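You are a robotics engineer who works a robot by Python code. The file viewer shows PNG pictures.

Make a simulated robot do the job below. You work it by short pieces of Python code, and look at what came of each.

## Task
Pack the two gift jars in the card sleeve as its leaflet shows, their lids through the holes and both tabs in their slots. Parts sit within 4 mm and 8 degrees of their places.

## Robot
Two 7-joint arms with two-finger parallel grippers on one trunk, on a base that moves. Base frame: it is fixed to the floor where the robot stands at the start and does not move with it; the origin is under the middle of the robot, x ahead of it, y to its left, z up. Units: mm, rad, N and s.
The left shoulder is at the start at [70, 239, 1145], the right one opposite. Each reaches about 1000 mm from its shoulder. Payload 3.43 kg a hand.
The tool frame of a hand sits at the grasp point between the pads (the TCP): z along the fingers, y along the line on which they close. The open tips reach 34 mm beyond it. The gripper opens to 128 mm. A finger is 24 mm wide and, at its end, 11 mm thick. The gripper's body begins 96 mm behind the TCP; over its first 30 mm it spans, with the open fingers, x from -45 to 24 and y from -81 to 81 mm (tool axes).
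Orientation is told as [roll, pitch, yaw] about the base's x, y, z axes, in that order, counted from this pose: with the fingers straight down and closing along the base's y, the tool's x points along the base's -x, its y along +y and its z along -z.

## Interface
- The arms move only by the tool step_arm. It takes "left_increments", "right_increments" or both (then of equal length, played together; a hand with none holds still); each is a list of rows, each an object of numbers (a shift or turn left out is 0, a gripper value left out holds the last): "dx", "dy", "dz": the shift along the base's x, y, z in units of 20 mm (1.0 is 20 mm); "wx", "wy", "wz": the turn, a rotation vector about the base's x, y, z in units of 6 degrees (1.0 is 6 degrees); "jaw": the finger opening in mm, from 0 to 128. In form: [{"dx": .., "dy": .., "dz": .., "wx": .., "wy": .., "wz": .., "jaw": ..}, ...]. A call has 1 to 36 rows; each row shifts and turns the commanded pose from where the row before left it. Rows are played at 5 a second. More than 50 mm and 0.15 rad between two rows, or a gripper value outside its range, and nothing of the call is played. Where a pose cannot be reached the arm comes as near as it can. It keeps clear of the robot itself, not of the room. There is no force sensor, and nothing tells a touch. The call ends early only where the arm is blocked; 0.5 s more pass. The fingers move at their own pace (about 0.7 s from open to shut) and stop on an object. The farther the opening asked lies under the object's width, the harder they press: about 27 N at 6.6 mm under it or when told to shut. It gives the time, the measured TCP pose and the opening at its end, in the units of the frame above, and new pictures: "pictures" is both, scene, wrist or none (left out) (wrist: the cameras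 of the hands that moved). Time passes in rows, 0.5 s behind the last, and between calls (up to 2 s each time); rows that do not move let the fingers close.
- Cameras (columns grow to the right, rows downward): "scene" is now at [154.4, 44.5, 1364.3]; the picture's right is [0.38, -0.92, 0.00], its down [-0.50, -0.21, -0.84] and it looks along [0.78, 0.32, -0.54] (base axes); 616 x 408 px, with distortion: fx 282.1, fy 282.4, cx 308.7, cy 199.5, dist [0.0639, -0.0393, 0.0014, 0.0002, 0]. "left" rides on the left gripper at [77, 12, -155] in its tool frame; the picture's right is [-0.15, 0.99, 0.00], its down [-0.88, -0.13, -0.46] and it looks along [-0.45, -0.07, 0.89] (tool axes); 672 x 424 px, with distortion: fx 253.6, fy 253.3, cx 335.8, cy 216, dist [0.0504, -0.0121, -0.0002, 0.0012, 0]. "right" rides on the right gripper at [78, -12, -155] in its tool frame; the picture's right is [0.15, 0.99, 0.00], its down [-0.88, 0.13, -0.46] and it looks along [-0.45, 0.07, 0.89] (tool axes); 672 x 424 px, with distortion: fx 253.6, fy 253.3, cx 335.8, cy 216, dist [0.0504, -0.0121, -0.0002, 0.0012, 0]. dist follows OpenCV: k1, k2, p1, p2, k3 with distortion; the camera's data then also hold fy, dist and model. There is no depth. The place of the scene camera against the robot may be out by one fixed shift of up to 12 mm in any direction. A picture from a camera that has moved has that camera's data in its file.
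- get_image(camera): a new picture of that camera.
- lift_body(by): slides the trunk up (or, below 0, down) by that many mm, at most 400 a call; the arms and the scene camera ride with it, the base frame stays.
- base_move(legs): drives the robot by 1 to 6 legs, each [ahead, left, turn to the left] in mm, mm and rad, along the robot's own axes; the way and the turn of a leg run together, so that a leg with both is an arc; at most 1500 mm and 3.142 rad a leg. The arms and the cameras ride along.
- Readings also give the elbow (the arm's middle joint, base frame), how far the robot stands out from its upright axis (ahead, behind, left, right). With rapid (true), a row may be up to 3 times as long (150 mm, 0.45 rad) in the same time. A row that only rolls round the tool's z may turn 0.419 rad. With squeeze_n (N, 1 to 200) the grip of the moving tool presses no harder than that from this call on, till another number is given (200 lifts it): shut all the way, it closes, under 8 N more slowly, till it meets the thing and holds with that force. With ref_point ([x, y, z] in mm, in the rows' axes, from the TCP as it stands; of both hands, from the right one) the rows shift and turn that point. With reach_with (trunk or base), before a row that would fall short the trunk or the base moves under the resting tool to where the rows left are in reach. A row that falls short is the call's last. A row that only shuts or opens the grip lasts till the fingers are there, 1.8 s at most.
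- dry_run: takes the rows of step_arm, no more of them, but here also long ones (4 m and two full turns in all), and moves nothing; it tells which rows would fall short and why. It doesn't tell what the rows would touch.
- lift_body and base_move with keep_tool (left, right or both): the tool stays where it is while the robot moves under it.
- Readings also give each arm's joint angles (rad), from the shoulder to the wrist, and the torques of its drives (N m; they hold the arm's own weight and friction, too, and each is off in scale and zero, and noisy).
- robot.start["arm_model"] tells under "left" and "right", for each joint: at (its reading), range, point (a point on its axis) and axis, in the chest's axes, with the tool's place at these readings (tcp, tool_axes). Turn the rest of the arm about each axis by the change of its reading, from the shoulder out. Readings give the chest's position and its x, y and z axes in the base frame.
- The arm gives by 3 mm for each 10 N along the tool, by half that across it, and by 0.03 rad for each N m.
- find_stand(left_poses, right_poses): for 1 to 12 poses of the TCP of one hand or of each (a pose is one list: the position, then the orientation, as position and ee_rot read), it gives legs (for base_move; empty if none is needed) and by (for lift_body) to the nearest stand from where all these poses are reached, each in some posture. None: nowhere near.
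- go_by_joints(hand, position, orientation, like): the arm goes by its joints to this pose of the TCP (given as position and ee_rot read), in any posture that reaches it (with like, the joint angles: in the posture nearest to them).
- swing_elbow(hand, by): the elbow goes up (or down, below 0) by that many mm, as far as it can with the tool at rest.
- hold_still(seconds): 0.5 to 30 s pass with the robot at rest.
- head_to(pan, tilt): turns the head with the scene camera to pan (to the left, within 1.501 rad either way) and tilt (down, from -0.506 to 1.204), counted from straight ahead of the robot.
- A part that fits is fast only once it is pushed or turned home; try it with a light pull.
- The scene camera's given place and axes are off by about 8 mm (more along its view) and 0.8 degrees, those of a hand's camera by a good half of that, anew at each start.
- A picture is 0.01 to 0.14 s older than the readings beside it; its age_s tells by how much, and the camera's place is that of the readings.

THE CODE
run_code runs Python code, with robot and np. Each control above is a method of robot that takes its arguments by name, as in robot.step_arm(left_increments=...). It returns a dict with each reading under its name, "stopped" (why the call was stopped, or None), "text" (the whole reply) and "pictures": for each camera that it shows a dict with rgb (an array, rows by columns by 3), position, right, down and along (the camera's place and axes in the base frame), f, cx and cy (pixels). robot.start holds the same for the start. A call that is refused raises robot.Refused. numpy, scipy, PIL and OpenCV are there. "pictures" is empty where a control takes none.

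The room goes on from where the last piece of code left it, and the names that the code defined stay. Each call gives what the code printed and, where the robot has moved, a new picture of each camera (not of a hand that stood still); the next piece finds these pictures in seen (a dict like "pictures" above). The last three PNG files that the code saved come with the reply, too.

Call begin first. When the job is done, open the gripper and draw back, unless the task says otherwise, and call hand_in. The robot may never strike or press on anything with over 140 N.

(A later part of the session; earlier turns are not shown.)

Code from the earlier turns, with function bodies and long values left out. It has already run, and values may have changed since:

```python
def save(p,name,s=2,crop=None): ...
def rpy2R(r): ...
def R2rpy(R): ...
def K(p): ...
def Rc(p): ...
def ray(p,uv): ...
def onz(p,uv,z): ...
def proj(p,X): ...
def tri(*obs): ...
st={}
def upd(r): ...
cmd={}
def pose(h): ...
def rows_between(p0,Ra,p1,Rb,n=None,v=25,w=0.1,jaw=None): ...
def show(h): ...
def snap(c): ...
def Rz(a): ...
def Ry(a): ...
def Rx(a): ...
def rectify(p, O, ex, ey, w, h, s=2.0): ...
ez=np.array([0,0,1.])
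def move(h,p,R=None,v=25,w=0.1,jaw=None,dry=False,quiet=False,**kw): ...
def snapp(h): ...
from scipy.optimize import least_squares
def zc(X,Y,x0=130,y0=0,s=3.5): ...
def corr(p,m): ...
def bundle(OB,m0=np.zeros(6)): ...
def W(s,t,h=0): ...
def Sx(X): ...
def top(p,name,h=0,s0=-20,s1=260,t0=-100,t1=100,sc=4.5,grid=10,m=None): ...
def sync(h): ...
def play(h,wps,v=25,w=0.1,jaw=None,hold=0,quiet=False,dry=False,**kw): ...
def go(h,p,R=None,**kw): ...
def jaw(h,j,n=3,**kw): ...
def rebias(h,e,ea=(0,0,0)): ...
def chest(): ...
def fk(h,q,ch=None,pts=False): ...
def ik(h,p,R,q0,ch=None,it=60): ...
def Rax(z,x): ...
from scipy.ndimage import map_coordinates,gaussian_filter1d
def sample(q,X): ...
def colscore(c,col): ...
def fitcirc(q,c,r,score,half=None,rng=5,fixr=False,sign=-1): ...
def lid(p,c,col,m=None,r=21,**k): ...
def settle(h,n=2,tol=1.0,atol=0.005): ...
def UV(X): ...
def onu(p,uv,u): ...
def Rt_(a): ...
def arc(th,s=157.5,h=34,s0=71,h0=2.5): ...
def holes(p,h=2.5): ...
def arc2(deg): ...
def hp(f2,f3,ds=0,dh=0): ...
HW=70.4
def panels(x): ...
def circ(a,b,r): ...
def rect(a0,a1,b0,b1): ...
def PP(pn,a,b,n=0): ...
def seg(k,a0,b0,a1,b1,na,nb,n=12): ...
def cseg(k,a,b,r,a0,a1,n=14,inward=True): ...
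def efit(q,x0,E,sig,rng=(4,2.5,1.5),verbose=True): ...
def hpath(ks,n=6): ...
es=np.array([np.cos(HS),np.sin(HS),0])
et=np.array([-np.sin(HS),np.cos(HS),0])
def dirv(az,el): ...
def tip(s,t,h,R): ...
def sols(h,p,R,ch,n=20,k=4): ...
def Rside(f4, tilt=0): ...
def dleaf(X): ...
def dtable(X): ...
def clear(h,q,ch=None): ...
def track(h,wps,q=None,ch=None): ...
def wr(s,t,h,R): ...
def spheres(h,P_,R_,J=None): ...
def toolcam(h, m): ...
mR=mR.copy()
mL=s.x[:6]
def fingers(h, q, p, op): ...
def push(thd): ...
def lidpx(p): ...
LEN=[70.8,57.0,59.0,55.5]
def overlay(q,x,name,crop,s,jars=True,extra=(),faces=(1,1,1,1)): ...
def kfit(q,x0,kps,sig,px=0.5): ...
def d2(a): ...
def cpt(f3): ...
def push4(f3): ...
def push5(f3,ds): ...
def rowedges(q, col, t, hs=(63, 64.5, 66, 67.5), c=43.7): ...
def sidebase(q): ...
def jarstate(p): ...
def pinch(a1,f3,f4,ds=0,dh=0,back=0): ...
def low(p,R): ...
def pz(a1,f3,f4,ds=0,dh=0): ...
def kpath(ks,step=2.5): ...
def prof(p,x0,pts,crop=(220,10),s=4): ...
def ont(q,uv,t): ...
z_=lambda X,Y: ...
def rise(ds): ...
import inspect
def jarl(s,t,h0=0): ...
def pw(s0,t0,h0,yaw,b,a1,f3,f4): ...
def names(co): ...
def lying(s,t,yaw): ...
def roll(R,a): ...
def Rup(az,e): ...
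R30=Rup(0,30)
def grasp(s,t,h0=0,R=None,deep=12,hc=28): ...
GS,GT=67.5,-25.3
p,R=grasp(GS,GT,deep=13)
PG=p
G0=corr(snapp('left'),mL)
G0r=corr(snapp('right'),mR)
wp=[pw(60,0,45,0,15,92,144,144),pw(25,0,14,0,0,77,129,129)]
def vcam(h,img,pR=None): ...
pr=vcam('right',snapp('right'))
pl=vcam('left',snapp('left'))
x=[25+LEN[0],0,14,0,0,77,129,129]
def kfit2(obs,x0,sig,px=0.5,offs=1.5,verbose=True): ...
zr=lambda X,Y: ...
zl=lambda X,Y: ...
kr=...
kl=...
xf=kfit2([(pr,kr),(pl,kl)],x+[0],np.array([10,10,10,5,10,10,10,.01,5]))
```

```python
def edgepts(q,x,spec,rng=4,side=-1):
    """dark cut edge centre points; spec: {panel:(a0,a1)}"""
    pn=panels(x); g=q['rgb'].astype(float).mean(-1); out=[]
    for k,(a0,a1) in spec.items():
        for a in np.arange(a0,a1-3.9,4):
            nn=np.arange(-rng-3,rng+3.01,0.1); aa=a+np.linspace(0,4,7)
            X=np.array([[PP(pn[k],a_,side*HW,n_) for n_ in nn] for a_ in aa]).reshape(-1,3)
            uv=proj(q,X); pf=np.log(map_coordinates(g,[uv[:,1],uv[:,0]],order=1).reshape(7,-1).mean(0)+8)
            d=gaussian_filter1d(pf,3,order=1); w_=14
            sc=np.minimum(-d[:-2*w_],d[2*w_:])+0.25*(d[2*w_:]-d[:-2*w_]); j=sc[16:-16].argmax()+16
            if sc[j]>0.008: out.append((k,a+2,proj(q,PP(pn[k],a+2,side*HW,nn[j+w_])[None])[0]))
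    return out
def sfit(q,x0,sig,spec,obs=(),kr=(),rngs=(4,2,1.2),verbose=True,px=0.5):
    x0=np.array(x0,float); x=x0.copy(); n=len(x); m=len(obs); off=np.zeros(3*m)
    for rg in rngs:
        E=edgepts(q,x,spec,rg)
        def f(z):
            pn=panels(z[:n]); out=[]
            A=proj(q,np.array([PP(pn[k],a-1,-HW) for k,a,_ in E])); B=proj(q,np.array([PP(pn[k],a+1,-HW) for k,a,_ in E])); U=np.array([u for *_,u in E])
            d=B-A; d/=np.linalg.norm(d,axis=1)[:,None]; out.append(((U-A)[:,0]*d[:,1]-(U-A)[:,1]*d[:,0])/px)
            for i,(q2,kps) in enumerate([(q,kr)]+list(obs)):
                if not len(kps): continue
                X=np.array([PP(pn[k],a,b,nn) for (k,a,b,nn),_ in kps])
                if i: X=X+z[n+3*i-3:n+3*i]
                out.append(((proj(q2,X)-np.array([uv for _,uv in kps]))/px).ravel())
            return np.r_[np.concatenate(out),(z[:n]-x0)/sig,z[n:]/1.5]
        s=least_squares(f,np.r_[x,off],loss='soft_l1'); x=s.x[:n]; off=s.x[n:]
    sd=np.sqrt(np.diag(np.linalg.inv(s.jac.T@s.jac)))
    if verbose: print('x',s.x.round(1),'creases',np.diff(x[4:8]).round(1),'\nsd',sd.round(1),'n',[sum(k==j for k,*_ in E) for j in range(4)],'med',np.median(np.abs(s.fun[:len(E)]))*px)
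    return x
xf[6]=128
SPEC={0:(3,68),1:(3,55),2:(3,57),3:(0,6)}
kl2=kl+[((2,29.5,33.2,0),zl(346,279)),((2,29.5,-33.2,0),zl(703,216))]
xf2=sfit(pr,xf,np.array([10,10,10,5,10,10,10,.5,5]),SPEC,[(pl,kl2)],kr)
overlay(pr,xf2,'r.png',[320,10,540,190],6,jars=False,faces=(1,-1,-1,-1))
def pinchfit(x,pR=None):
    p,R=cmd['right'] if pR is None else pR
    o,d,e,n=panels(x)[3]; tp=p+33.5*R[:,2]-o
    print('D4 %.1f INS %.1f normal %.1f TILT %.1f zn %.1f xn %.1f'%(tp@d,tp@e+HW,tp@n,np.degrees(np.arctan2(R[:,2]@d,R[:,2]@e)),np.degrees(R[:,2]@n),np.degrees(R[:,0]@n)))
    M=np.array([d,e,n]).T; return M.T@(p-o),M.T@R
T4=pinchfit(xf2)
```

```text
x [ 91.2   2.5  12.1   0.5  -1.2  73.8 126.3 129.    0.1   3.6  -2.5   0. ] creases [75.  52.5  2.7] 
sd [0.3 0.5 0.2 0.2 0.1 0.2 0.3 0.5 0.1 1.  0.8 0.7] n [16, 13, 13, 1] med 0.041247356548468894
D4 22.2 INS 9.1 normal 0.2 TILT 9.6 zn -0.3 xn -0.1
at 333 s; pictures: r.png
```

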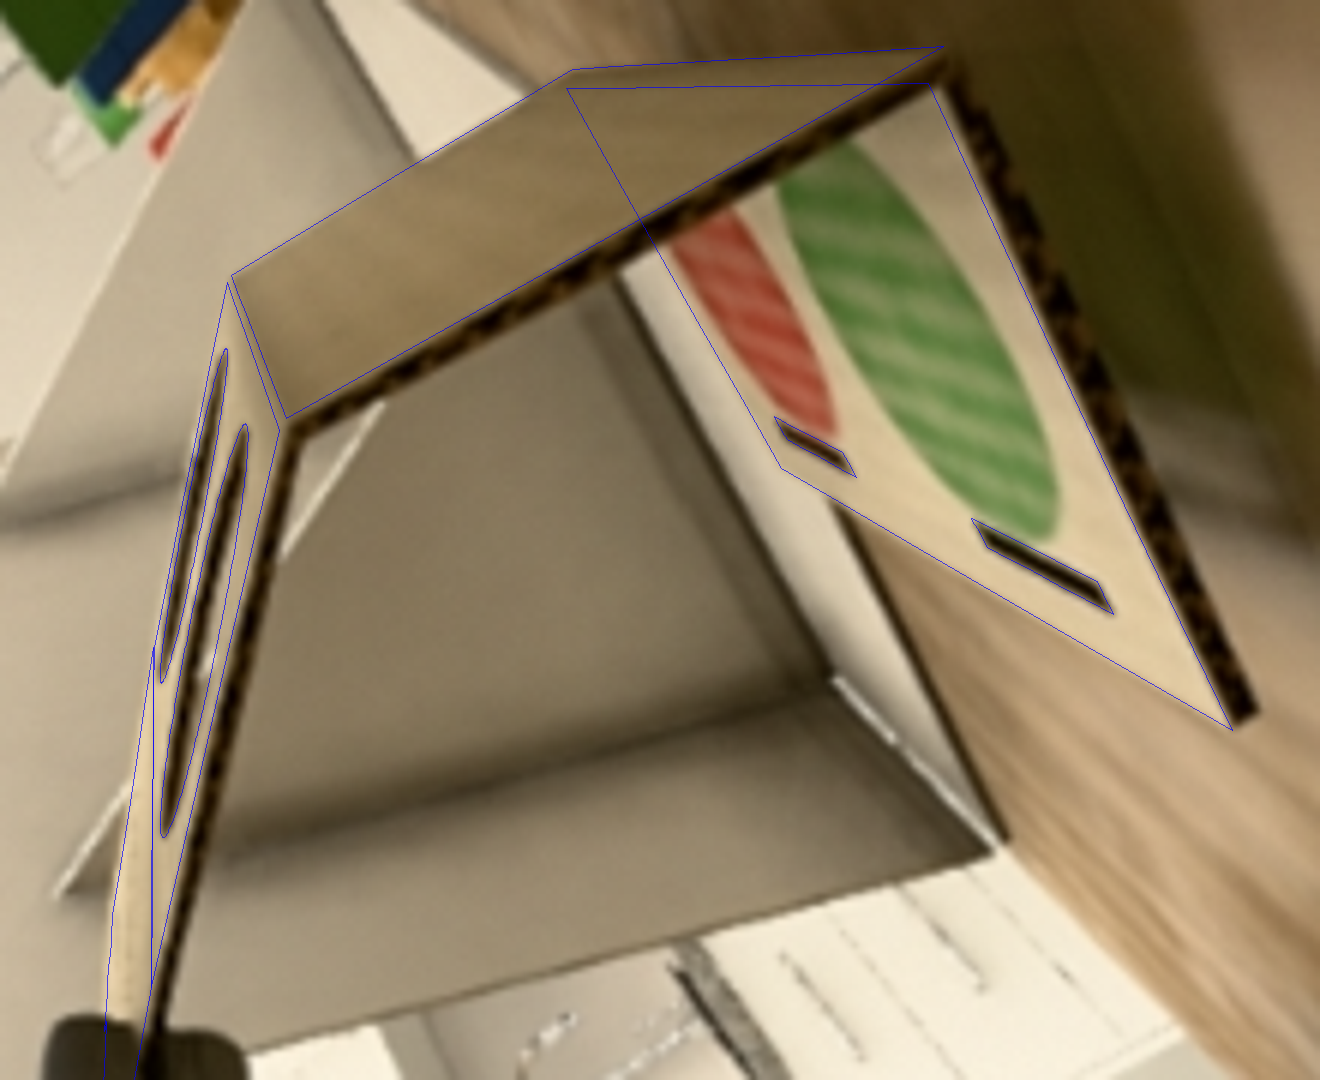

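```python
rebias('right',(-0.3,-2.2,-0.6))
S0,T0,H0=25.,0.,1.8
def cfg(c1,c2,c3,ds=0,dh=0,dt=0,b=0,yaw=0): return np.array([S0+LEN[0]+ds,T0+dt,H0+dh,yaw,b,b+c1,b+c1+c2,b+c1+c2+c3,0.])
def pc(x):
    o,d,e,n=panels(x)[3]; M=np.array([d,e,n]).T; return o+M@T4[0],M@T4[1]
XR=None
def rgo(*xs,step=2.5,**kw):
    global XR
    wps=[]
    for x1 in xs:
        if XR is None: wps.append(pc(x1))
        else:
            n=int(max(1,np.ceil(np.abs(x1-XR).max()/step))); wps+=[pc(XR+(x1-XR)*f) for f in np.linspace(0,1,n+1)[1:]]
        XR=np.array(x1)
    return play('right',wps,v=6,w=0.07,**kw)
def rfit(x0=None,name='r.png',crop=(280,0,560,260),s=4,spec=None,rngs=(4,2,1.2),sigb=10):
    """fit with panel 4 tied to the pinch"""
    q=vcam('right',snapp('right')); x0=np.array(XR if x0 is None else x0); spec=spec or {0:(3,68),1:(3,55),2:(3,57)}
    pn4=panels(XR)[3]
    def full(z):
        x=np.array(XR); x[4:7]=z[:3]; x[7]=XR[7]+z[3]; o=panels(x)[3][0]; dl=pn4[0]-o+z[4]*pn4[1]+z[5]*pn4[3]; x[0]+=dl@es; x[1]+=dl@et; x[2]+=dl[2]; return x
    z0=np.r_[x0[4:7],0,0,0]; z=z0.copy()
    for rg in rngs:
        E=edgepts(q,full(z),spec,rg); U=np.array([u for *_,u in E])
        def f(z):
            pn=panels(full(z)); A=proj(q,np.array([PP(pn[k],a-1,-HW) for k,a,_ in E])); B=proj(q,np.array([PP(pn[k],a+1,-HW) for k,a,_ in E]))
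            d=B-A; d/=np.linalg.norm(d,axis=1)[:,None]
            return np.r_[((U-A)[:,0]*d[:,1]-(U-A)[:,1]*d[:,0])/0.3,(z-z0)/np.array([sigb,10,10,.1,.7,.3])]
        r=least_squares(f,z,loss='soft_l1'); z=r.x
    x=full(z); print('fit',x.round(1),'creases',np.diff(x[4:8]).round(1),'slip',z[4:].round(1),'n',[sum(k==j for k,*_ in E) for j in range(3)],'med %.2f'%(np.median(np.abs(r.fun[:len(E)]))*.3))
    if name: overlay(q,x,name,list(crop),s,jars=False,faces=(1,-1,-1,-1))
    return x,q
rgo(cfg(75,52.5,2.7,dh=6)); rfit(name=None)
rgo(cfg(75,52.5,2.7,dh=0)); rfit(name=None)
rgo(cfg(75,52.5,2.7,dh=-2)); rfit()
```

```text
right sth [ 64.643 -96.427 121.1  ] err [ 1.026 -2.093 -1.017] [0.    0.002 0.005] open 1.8 
   q [1.098, 1.042, -1.251, 1.491, 0.016, 0.962, 0.628] tq [19.4, 9.54, 10.04, 1.8, 0.76, -0.09, -0.15]
fit [ 95.8  -0.    7.7   0.   -0.1  75.  127.4 130.2   0. ] creases [75.2 52.4  2.8] slip [-0.1 -0. ] n [16, 13, 13] med 0.03
right sth [ 64.542 -96.081 115.6  ] err [ 0.926 -1.747 -0.517] [0.    0.002 0.005] open 1.8 
   q [1.087, 1.038, -1.25, 1.485, 0.016, 0.965, 0.618] tq [19.56, 9.81, 10.16, 2.18, 0.84, -0.15, -0.05]
fit [ 95.8  -0.    1.7   0.   -0.1  75.  127.4 130.2   0. ] creases [75.1 52.4  2.8] slip [-0.1 -0. ] n [16, 13, 13] med 0.01
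right sth [ 63.318 -95.051 114.5  ] err [-0.299 -0.717  0.383] [0.002 0.003 0.005] open 1.8 
   q [1.084, 1.035, -1.248, 1.48, 0.017, 0.969, 0.613] tq [18.76, 10.07, 9.94, 1.27, 0.61, -0.26, -0.1]
fit [ 95.5   0.    0.2   0.   -0.9  74.3 127.9 130.2   0. ] creases [75.2 53.6  2.3] slip [-0.1 -0. ] n [16, 13, 13] med 0.02
at 336 s; pictures: scene, right, r.png
```

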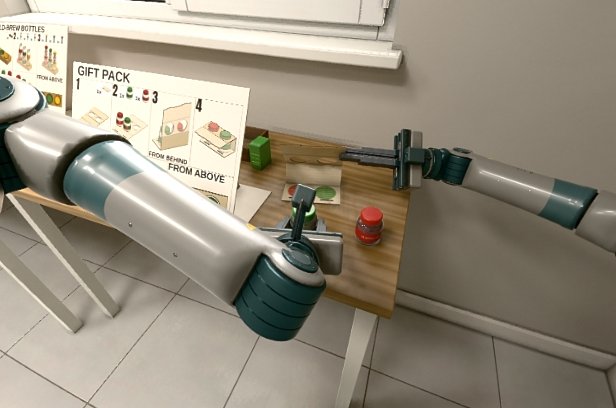

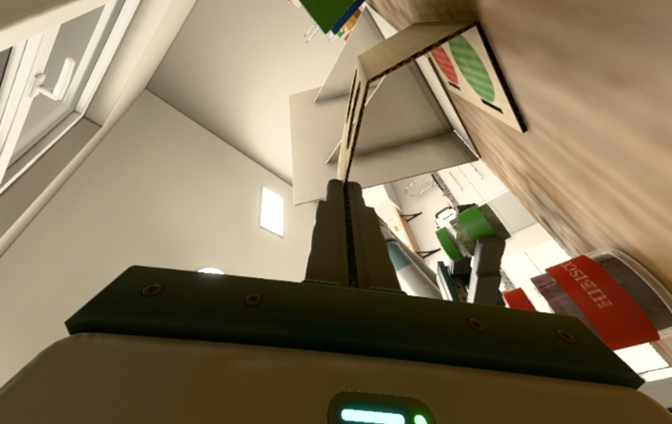

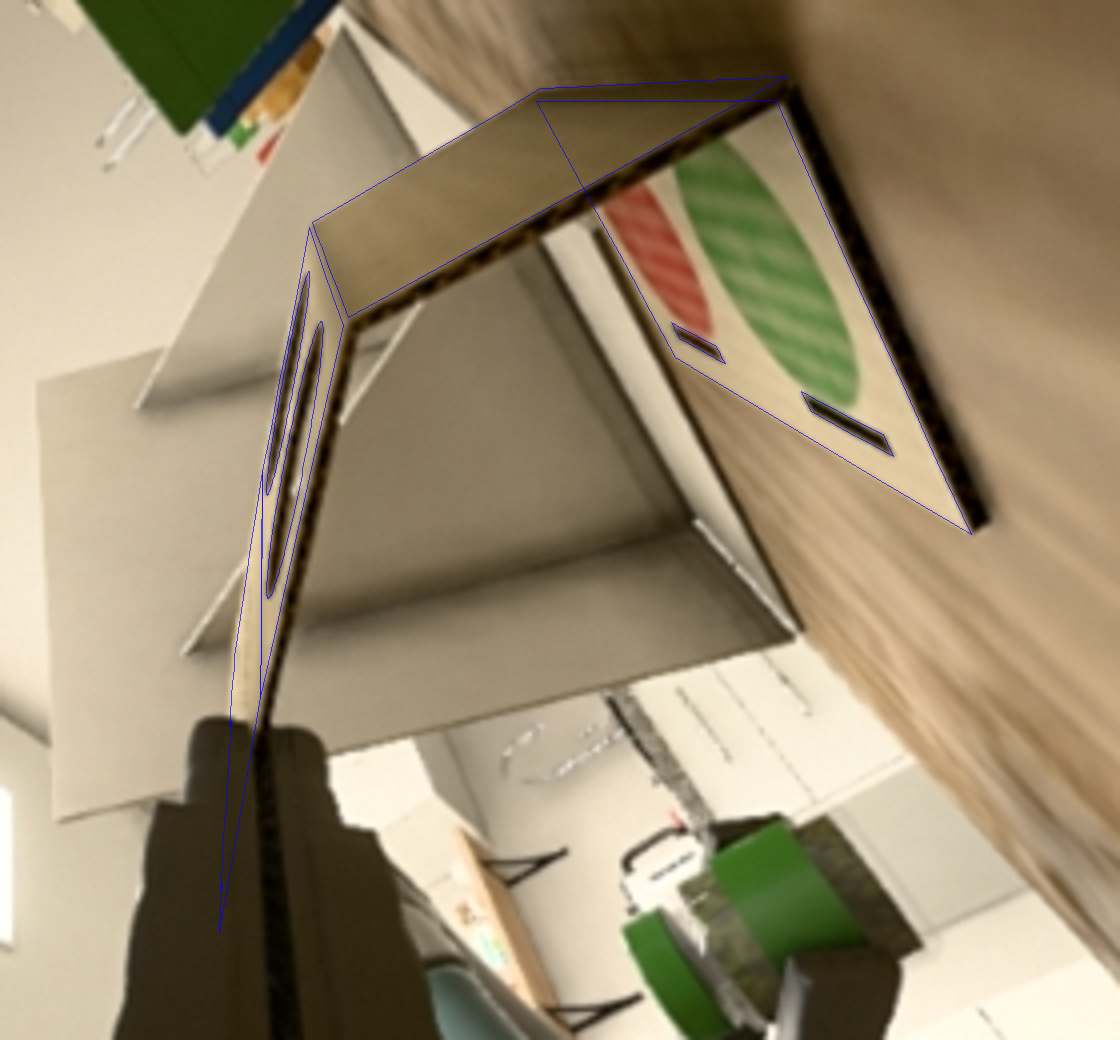

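```python
H0=0.3
XR=cfg(75,52.5,2.7,dh=-0.5)
ks=[cfg(83,58,0),cfg(91,63.5,-3),cfg(98,68,-5)]
track('right',[pc(k) for k in ks]+[pc(cfg(108,68,-5))])
for i,k in enumerate(ks):
    rgo(k,quiet=True); x_,q_=rfit(name='r%d.png'%i,s=3)
```

```text
[ 1.04  1.05 -1.22  1.54 -0.03  0.94  0.44] err 0.000 elbow [-185. -539.  127.] wrist [  74. -327.   79.] leaf/table/wall [208.   9. 131.]
[ 1.    1.06 -1.19  1.58 -0.08  0.93  0.27] err 0.000 elbow [-193. -545.  121.] wrist [  61. -327.   71.] leaf/table/wall [206.  -8. 142.]
[ 0.95  1.07 -1.16  1.6  -0.12  0.93  0.12] err 0.000 elbow [-199. -549.  114.] wrist [  52. -327.   62.] leaf/table/wall [205. -24. 150.]
[ 0.91  1.07 -1.13  1.63 -0.17  0.91 -0.04] err 0.000 elbow [-205. -552.  108.] wrist [  42. -327.   54.] leaf/table/wall [205. -34. 157.]
fit [ 94.2  -0.    0.3   0.   -0.1  81.5 140.7 141.    0. ] creases [81.5 59.3  0.3] slip [-0.1 -0. ] n [16, 13, 13] med 0.02
fit [ 94.4   0.    0.5   0.   -0.2  89.4 154.7 151.5   0. ] creases [89.6 65.3 -3.2] slip [-0. -0.] n [16, 13, 13] med 0.03
fit [ 95.2   0.   -0.8   0.   -0.3  97.6 164.9 161.    0. ] creases [97.9 67.3 -3.9] slip [-0.1 -0.1] n [16, 13, 13] med 0.02
at 341 s; pictures: scene, right, r0.png, r1.png, r2.png
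```

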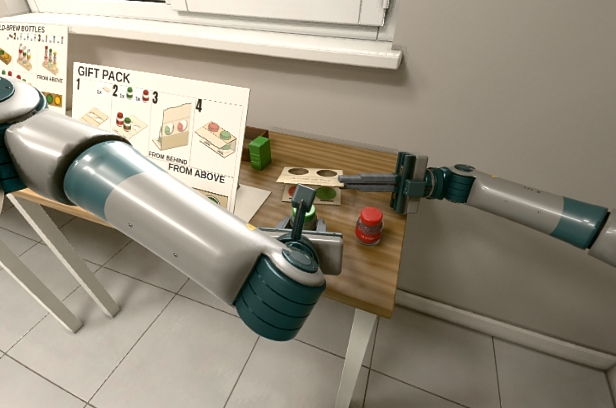

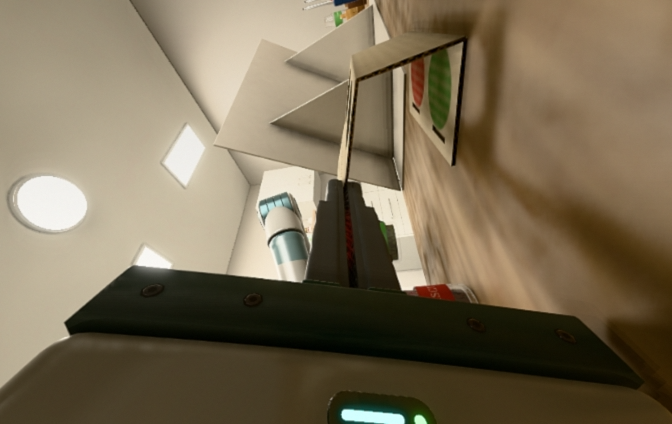

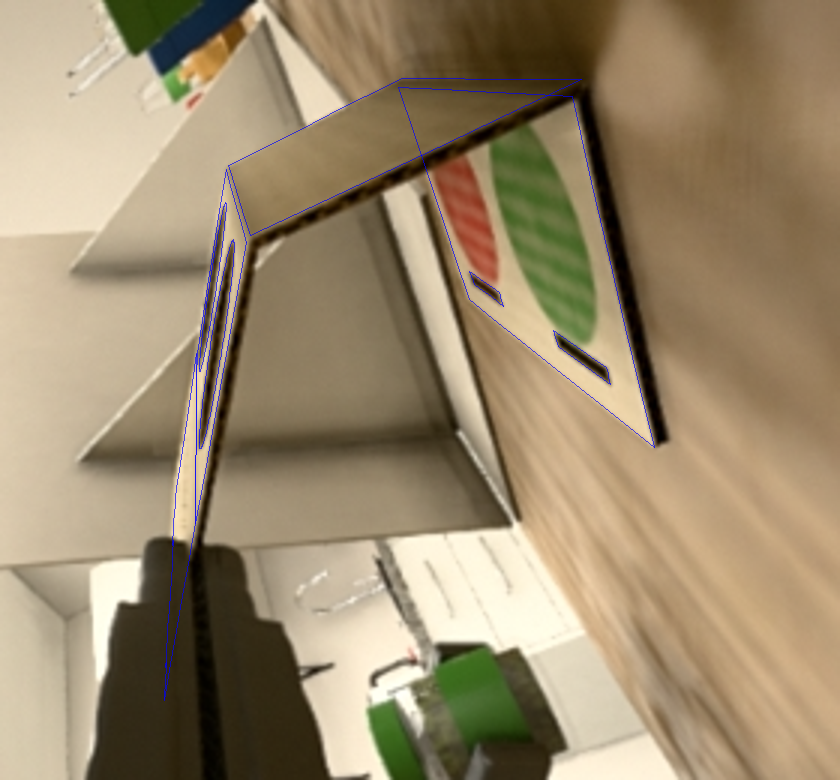

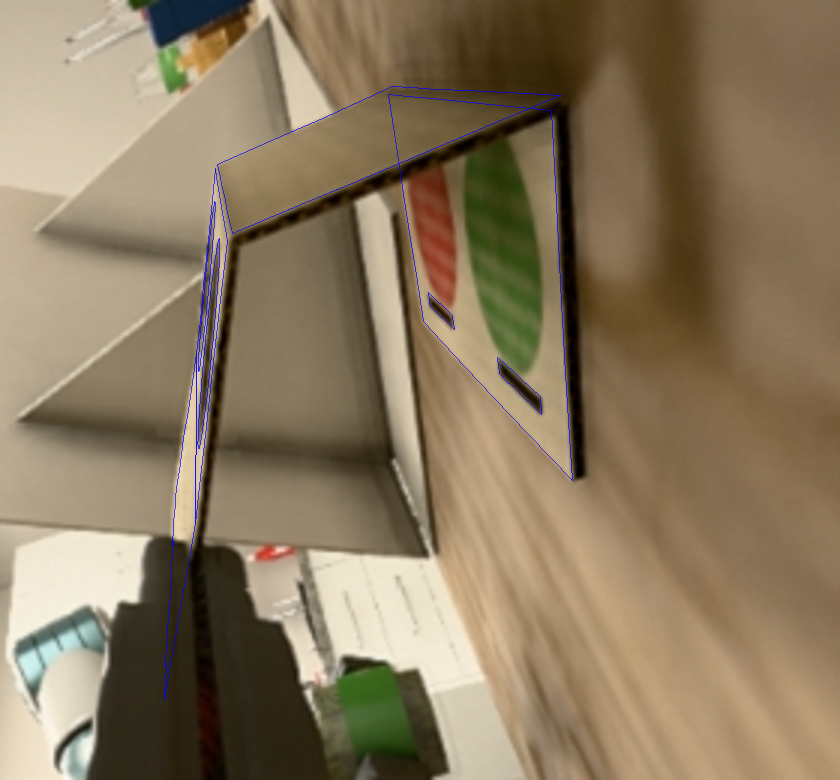

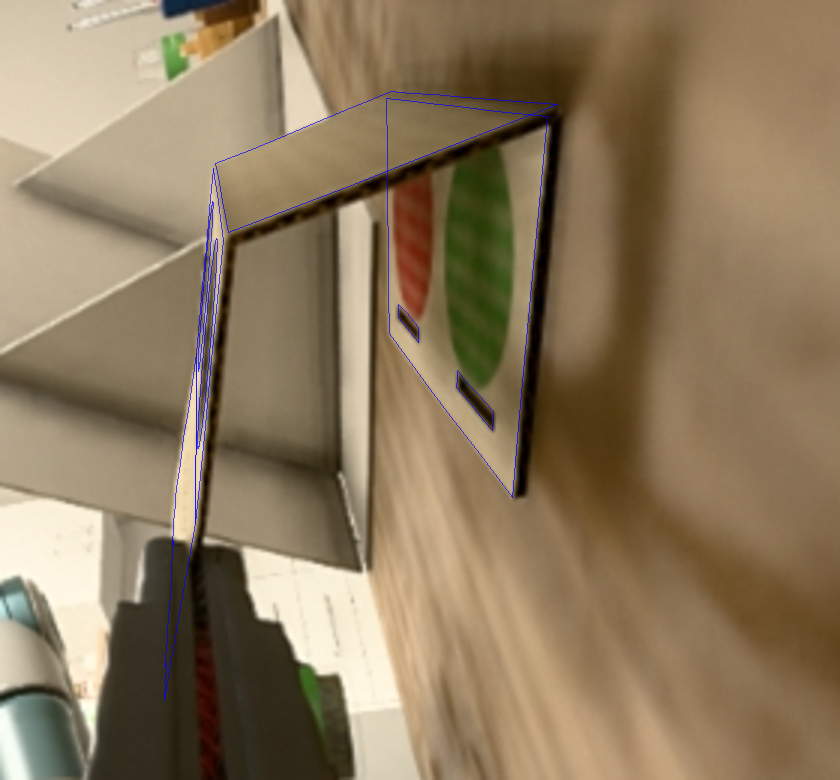

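```python
print(st['right_joint torques'], 'low',low(*cmd['right']).round(1))
def low2(p,R,hs=66):
    pts=[(x,y,z) for x in(-24,24) for y in(-hs,hs) for z in(-96,-126,-150)]+[(-45,y,z) for y in(-22,22) for z in(-96,-135)]+[(77+a,-14+b,-158+c) for a in(-22,22) for b in(-18,18) for c in(-22,22)]+[(48*np.cos(a),48*np.sin(a),z) for a in np.linspace(0,6.28,16) for z in(-165,-200)]
    P=np.array([Sx(p+R@np.array(o,float)) for o in pts]); edge=np.interp(P[:,0],[-240,12,80,200],[-150,-218,-240,-283])
    return np.where(P[:,1]>edge,P[:,2],np.hypot(np.maximum(P[:,2],0),edge-P[:,1])).min().round(1)
print(low2(*cmd['right']))
rgo(cfg(88,61,-1),cfg(77,52.5,2.7),cfg(77,52.5,2.7,dh=15),quiet=True); x_,q_=rfit(s=3)
print([low2(*pc(cfg(c1,68,-5,ds=20,dt=dt))) for c1 in (98,108,114) for dt in (-55,-70)])
```

```text
[16.62, 11.37, 9.8, 2.13, 0.45, -0.19, -0.05] low -12.8
-1.5
fit [ 98.    0.   15.8   0.    3.   78.3 130.7 132.2   0. ] creases [75.3 52.4  1.5] slip [-0.1 -0. ] n [16, 13, 13] med 0.03
[np.float64(9.2), np.float64(24.2), np.float64(8.8), np.float64(23.8), np.float64(8.3), np.float64(23.3)]
at 345 s; pictures: scene, right, r.png
```

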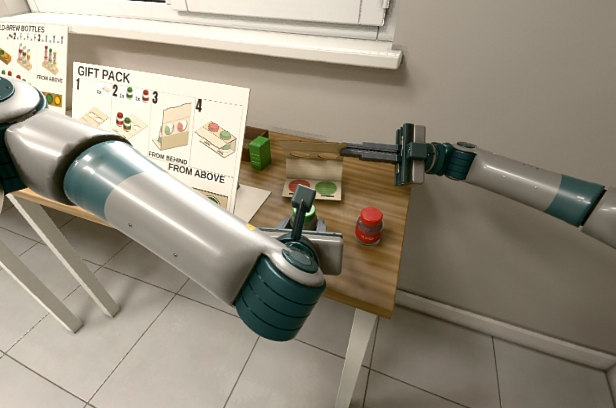

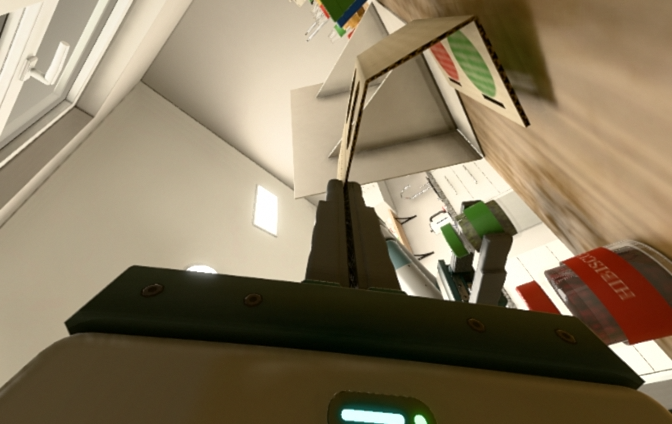

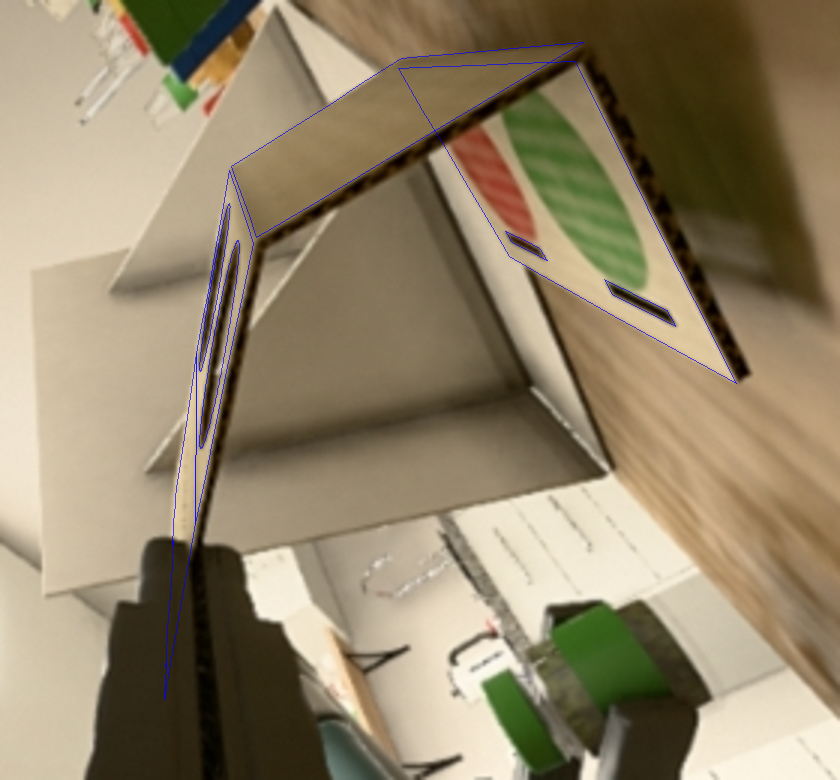

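```python
o=dict(ds=25,dt=-72)
rgo(cfg(75.3,52.4,1.5,dh=15,**o),step=8,quiet=True)
rgo(cfg(75.3,52.4,1.5,dh=0,**o))
rgo(cfg(88,62,-2.5,**o),cfg(98,68,-4.5,**o)); x_,q_=rfit(name=None)
rgo(cfg(103,68,-4.5,**o)); x_,q_=rfit(name=None)
rgo(cfg(108,68,-4.5,**o)); x_,q_=rfit(s=3)
```

```text
right sth [  87.928 -167.237  114.6  ] err [-0.456 -0.903 -0.159] [ 0.005  0.    -0.001] open 1.8 
   q [1.089, 1.084, -1.246, 1.332, 0.028, 1.155, 0.642] tq [18.56, 11.63, 9.81, 1.86, 0.96, -0.24, -0.16]
right sth [  39.316 -166.463   77.   ] err [-0.42  -0.129  1.066] [-0.002 -0.004  0.   ] open 1.8 
   q [0.951, 1.131, -1.141, 1.459, -0.098, 1.129, 0.106] tq [16.31, 12.62, 9.86, 1.85, 0.74, -0.4, -0.1]
fit [120.4 -72.   -0.3   0.   -0.4  97.6 165.5 161.5   0. ] creases [97.9 67.9 -4. ] slip [-0.1 -0. ] n [16, 13, 13] med 0.01
right sth [  32.988 -167.151   70.3  ] err [-0.464 -0.817  1.719] [-0.005  0.002  0.001] open 1.8 
   q [0.956, 1.145, -1.166, 1.482, -0.094, 1.119, 0.009] tq [16.26, 13.51, 9.67, 2.13, 0.71, -0.26, -0.1]
fit [120.1 -72.   -1.    0.    0.2 102.4 169.9 166.5   0. ] creases [102.1  67.5  -3.4] slip [-0.1 -0. ] n [16, 13, 13] med 0.01
right sth [  28.467 -167.399   61.2  ] err [ 0.633 -1.065  0.492] [-0.005  0.002  0.   ] open 1.8 
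   q [0.934, 1.147, -1.15, 1.491, -0.113, 1.115, -0.077] tq [15.79, 13.49, 9.3, 1.71, 0.51, -0.5, -0.01]
fit [119.3 -72.   -1.5   0.   -0.1 106.5 174.6 171.5   0. ] creases [106.6  68.1  -3.1] slip [-0.1 -0. ] n [16, 13, 13] med 0.01
at 357 s; pictures: scene, right, r.png
```

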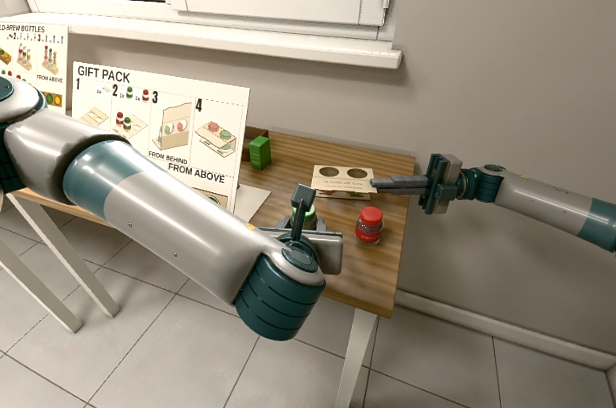

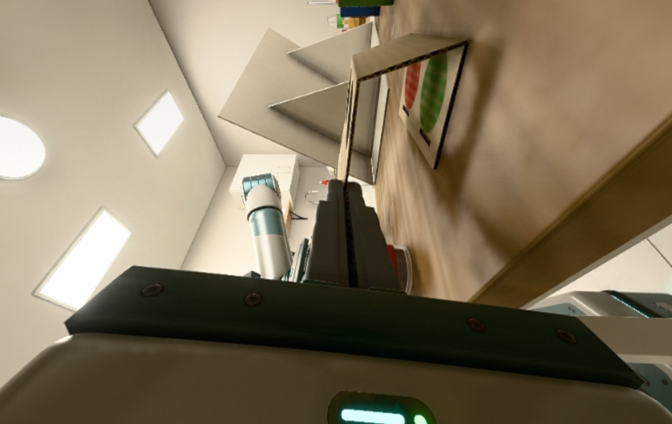

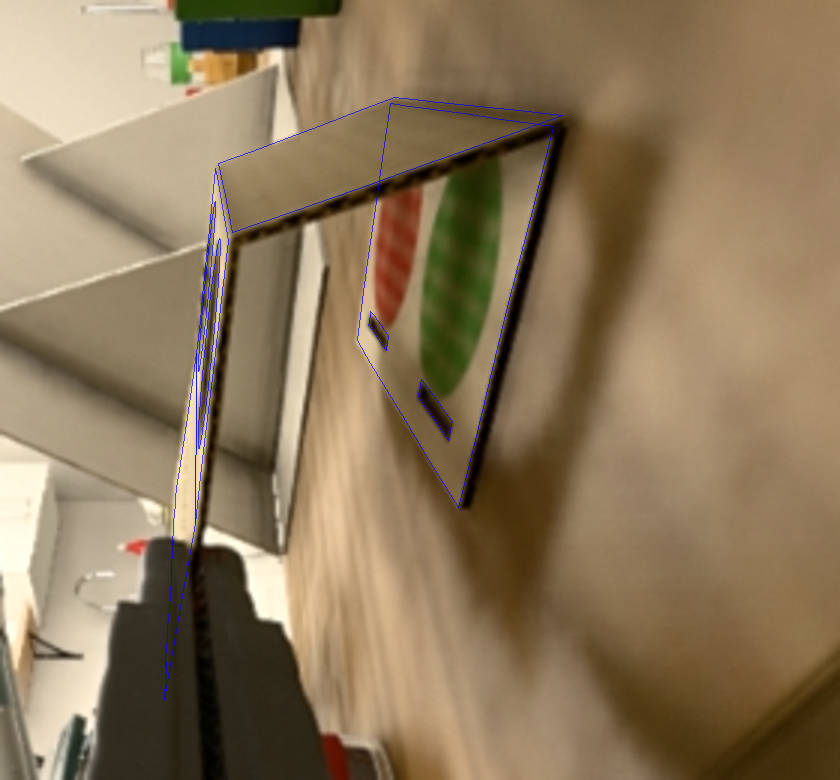

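```python
robot.hold_still(seconds=2)
rgo(cfg(96,61,-1,**o),cfg(84,52.4,1.5,**o),cfg(84,52.4,1.5,dh=15,**o),quiet=True); x_,q_=rfit(s=3,rngs=(6,4,2,1.2))
```

```text
fit [121.4 -72.   15.6   0.    4.6  84.3 137.  137.9   0. ] creases [79.7 52.7  0.9] slip [-0.   0.1] n [16, 13, 13] med 0.04
at 363 s; pictures: scene, right, r.png
```

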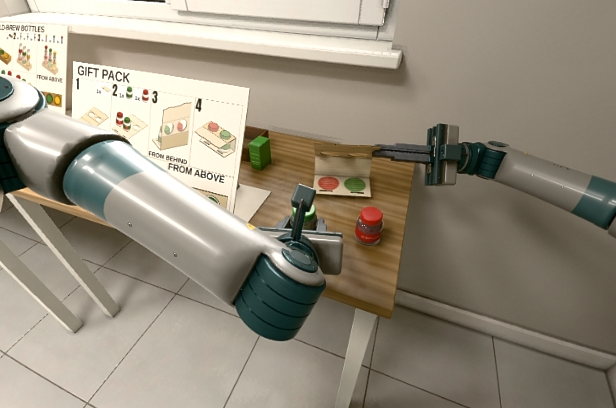

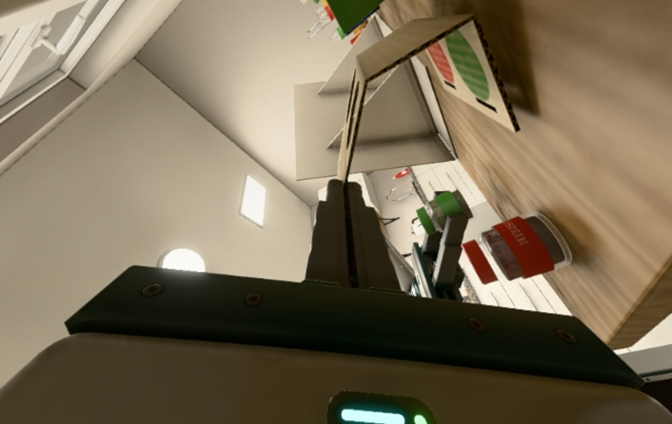

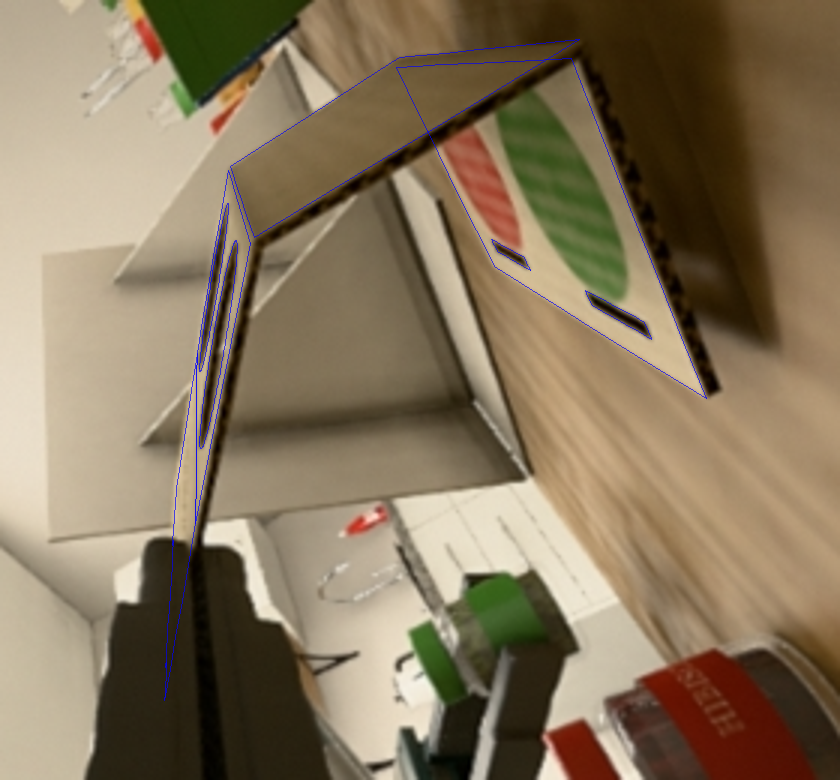

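```python
rgo(cfg(80,52.7,1,dh=0,**o),quiet=True)
rgo(cfg(93,60,-2,**o),cfg(107,68,-3.5,**o),cfg(111,68,-3.5,**o),quiet=True); x_,q_=rfit(name=None)
print(low2(*pc(cfg(115.5,68,-3.5,**o))))
rgo(cfg(115.5,68,-3.5,**o)); x_,q_=rfit(name='r0.png',s=3)
rgo(cfg(102,61,-1,**o),cfg(87,52.7,1,**o),cfg(87,52.7,1,dh=15,**o),quiet=True); x_,q_=rfit(s=3,rngs=(6,4,2,1.2))
```

```text
fit [119.3 -72.   -0.3   0.   -0.3 109.2 179.  175.5   0. ] creases [109.5  69.8  -3.5] slip [-0.2 -0.1] n [16, 13, 13] med 0.02
23.0
right sth [  21.297 -167.379   48.9  ] err [ 0.549 -1.045  1.134] [-0.004 -0.003 -0.   ] open 1.8 
   q [0.892, 1.147, -1.115, 1.504, -0.155, 1.105, -0.218] tq [15.73, 14.43, 9.69, 1.44, 0.64, -0.37, -0.06]
fit [118.7 -72.   -0.7   0.   -0.1 113.  183.4 180.    0. ] creases [113.1  70.4  -3.4] slip [-0.2 -0.1] n [16, 13, 13] med 0.02
fit [121.2 -72.   15.4   0.    4.1  87.2 139.9 140.7   0. ] creases [83.1 52.8  0.8] slip [-0.1  0. ] n [16, 13, 13] med 0.09
at 376 s; pictures: scene, right, r0.png, r.png
```

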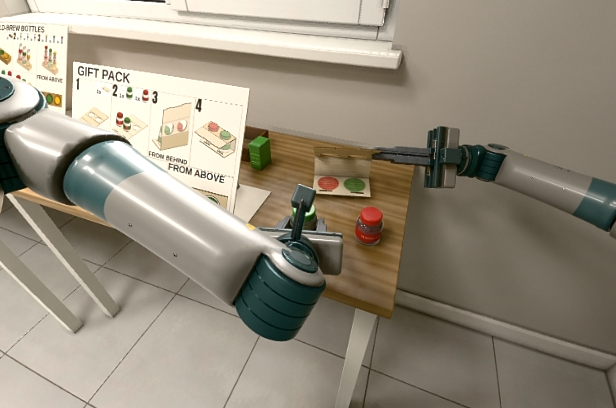

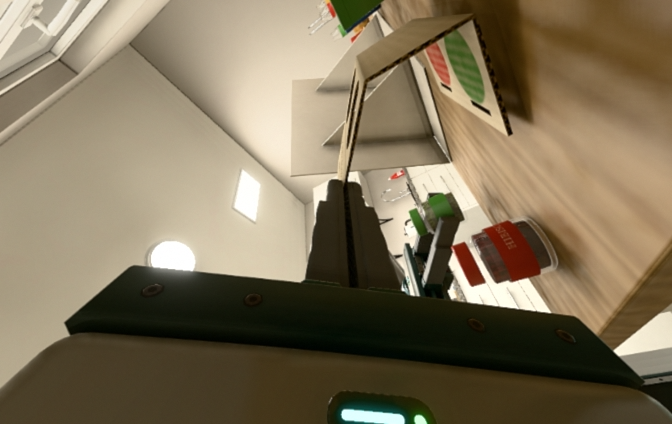

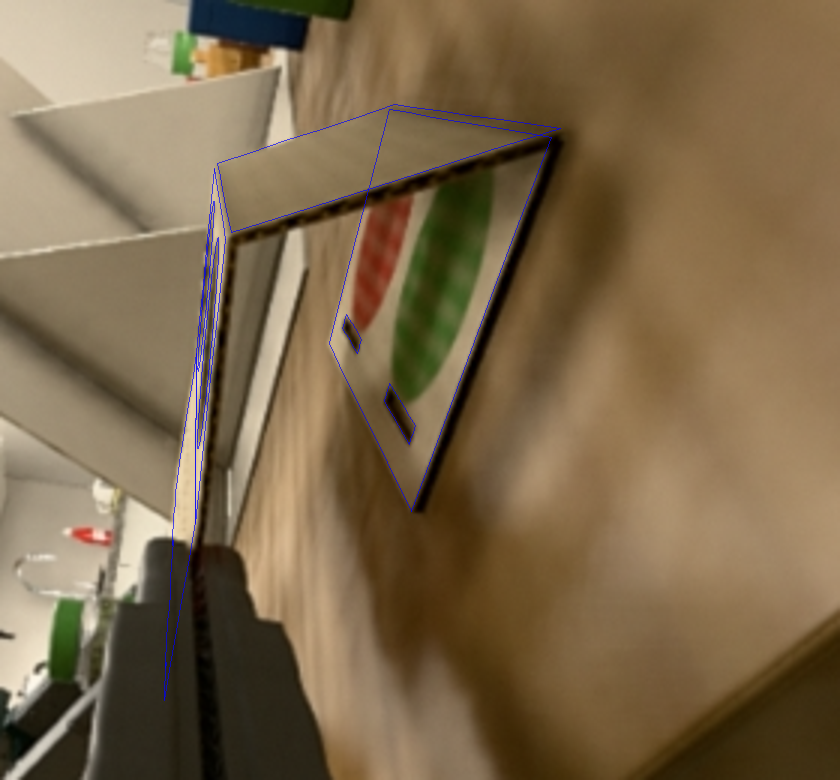

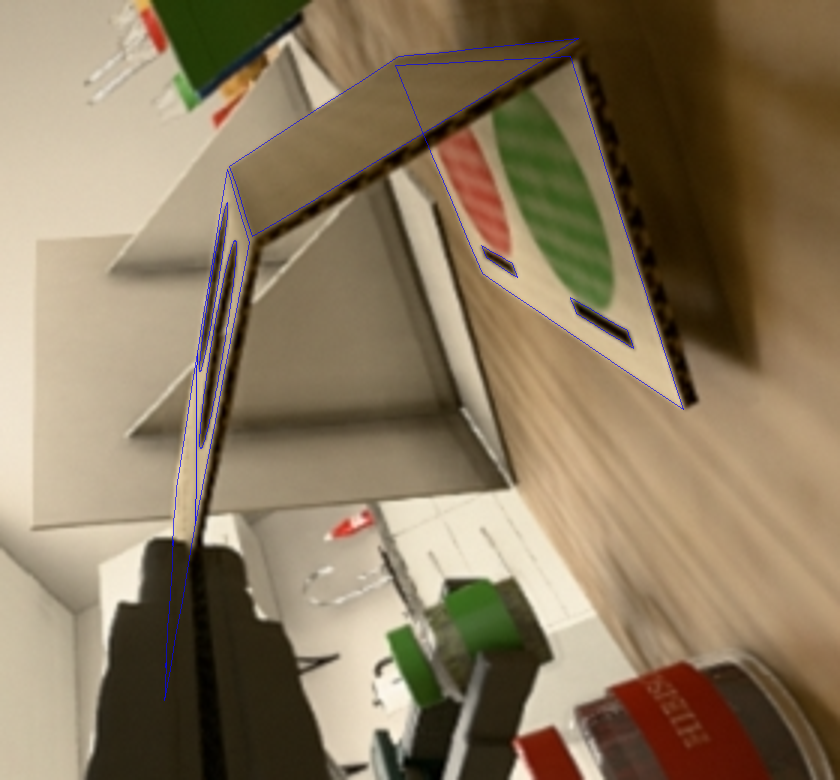

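```python
rgo(cfg(83.1,52.8,0.8,dh=15),step=8,quiet=True)
rgo(cfg(83.1,52.8,0.8,dh=3),cfg(83.5,53.1,0.7,dh=-0.3)); x_,q_=rfit(s=3)
OFFG=PG-W(GS,GT,0)   # TCP relative to jar foot centre
def jpos(s,t,h): return W(s,t,h)+OFFG
go('left',jpos(-45,-30,22),R30,v=10)
pl=vcam('left',snapp('left')); xs=x_.copy(); xs[2]+=1.2
overlay(pl,xs,'l.png',[220,20,440,260],5,jars=False,faces=(1,1,1,1))
```

```text
right sth [ 46.977 -95.68  108.2  ] err [ 0.066 -1.346  0.034] [0.001 0.001 0.004] open 1.8 
   q [1.052, 1.058, -1.225, 1.536, -0.009, 0.949, 0.499] tq [18.52, 11.09, 9.99, 1.85, 0.73, -0.28, -0.09]
fit [ 96.   -0.   -0.3   0.   -0.2  83.6 136.4 137.3   0. ] creases [83.8 52.8  0.9] slip [-0.3 -0. ] n [16, 13, 13] med 0.01
left sth [-64.231 -27.488  58.4  ] err [-1.044  2.512 -2.1  ] [-0.002 -0.005  0.002] open 51.1 
   q [1.707, -0.007, -1.876, 2.105, 0.515, -1.571, -1.178] tq [23.49, 0.01, 10.31, 0.33, -1.2, -0.54, 0.09]
at 384 s; pictures: scene, right, left, r.png, l.png
```

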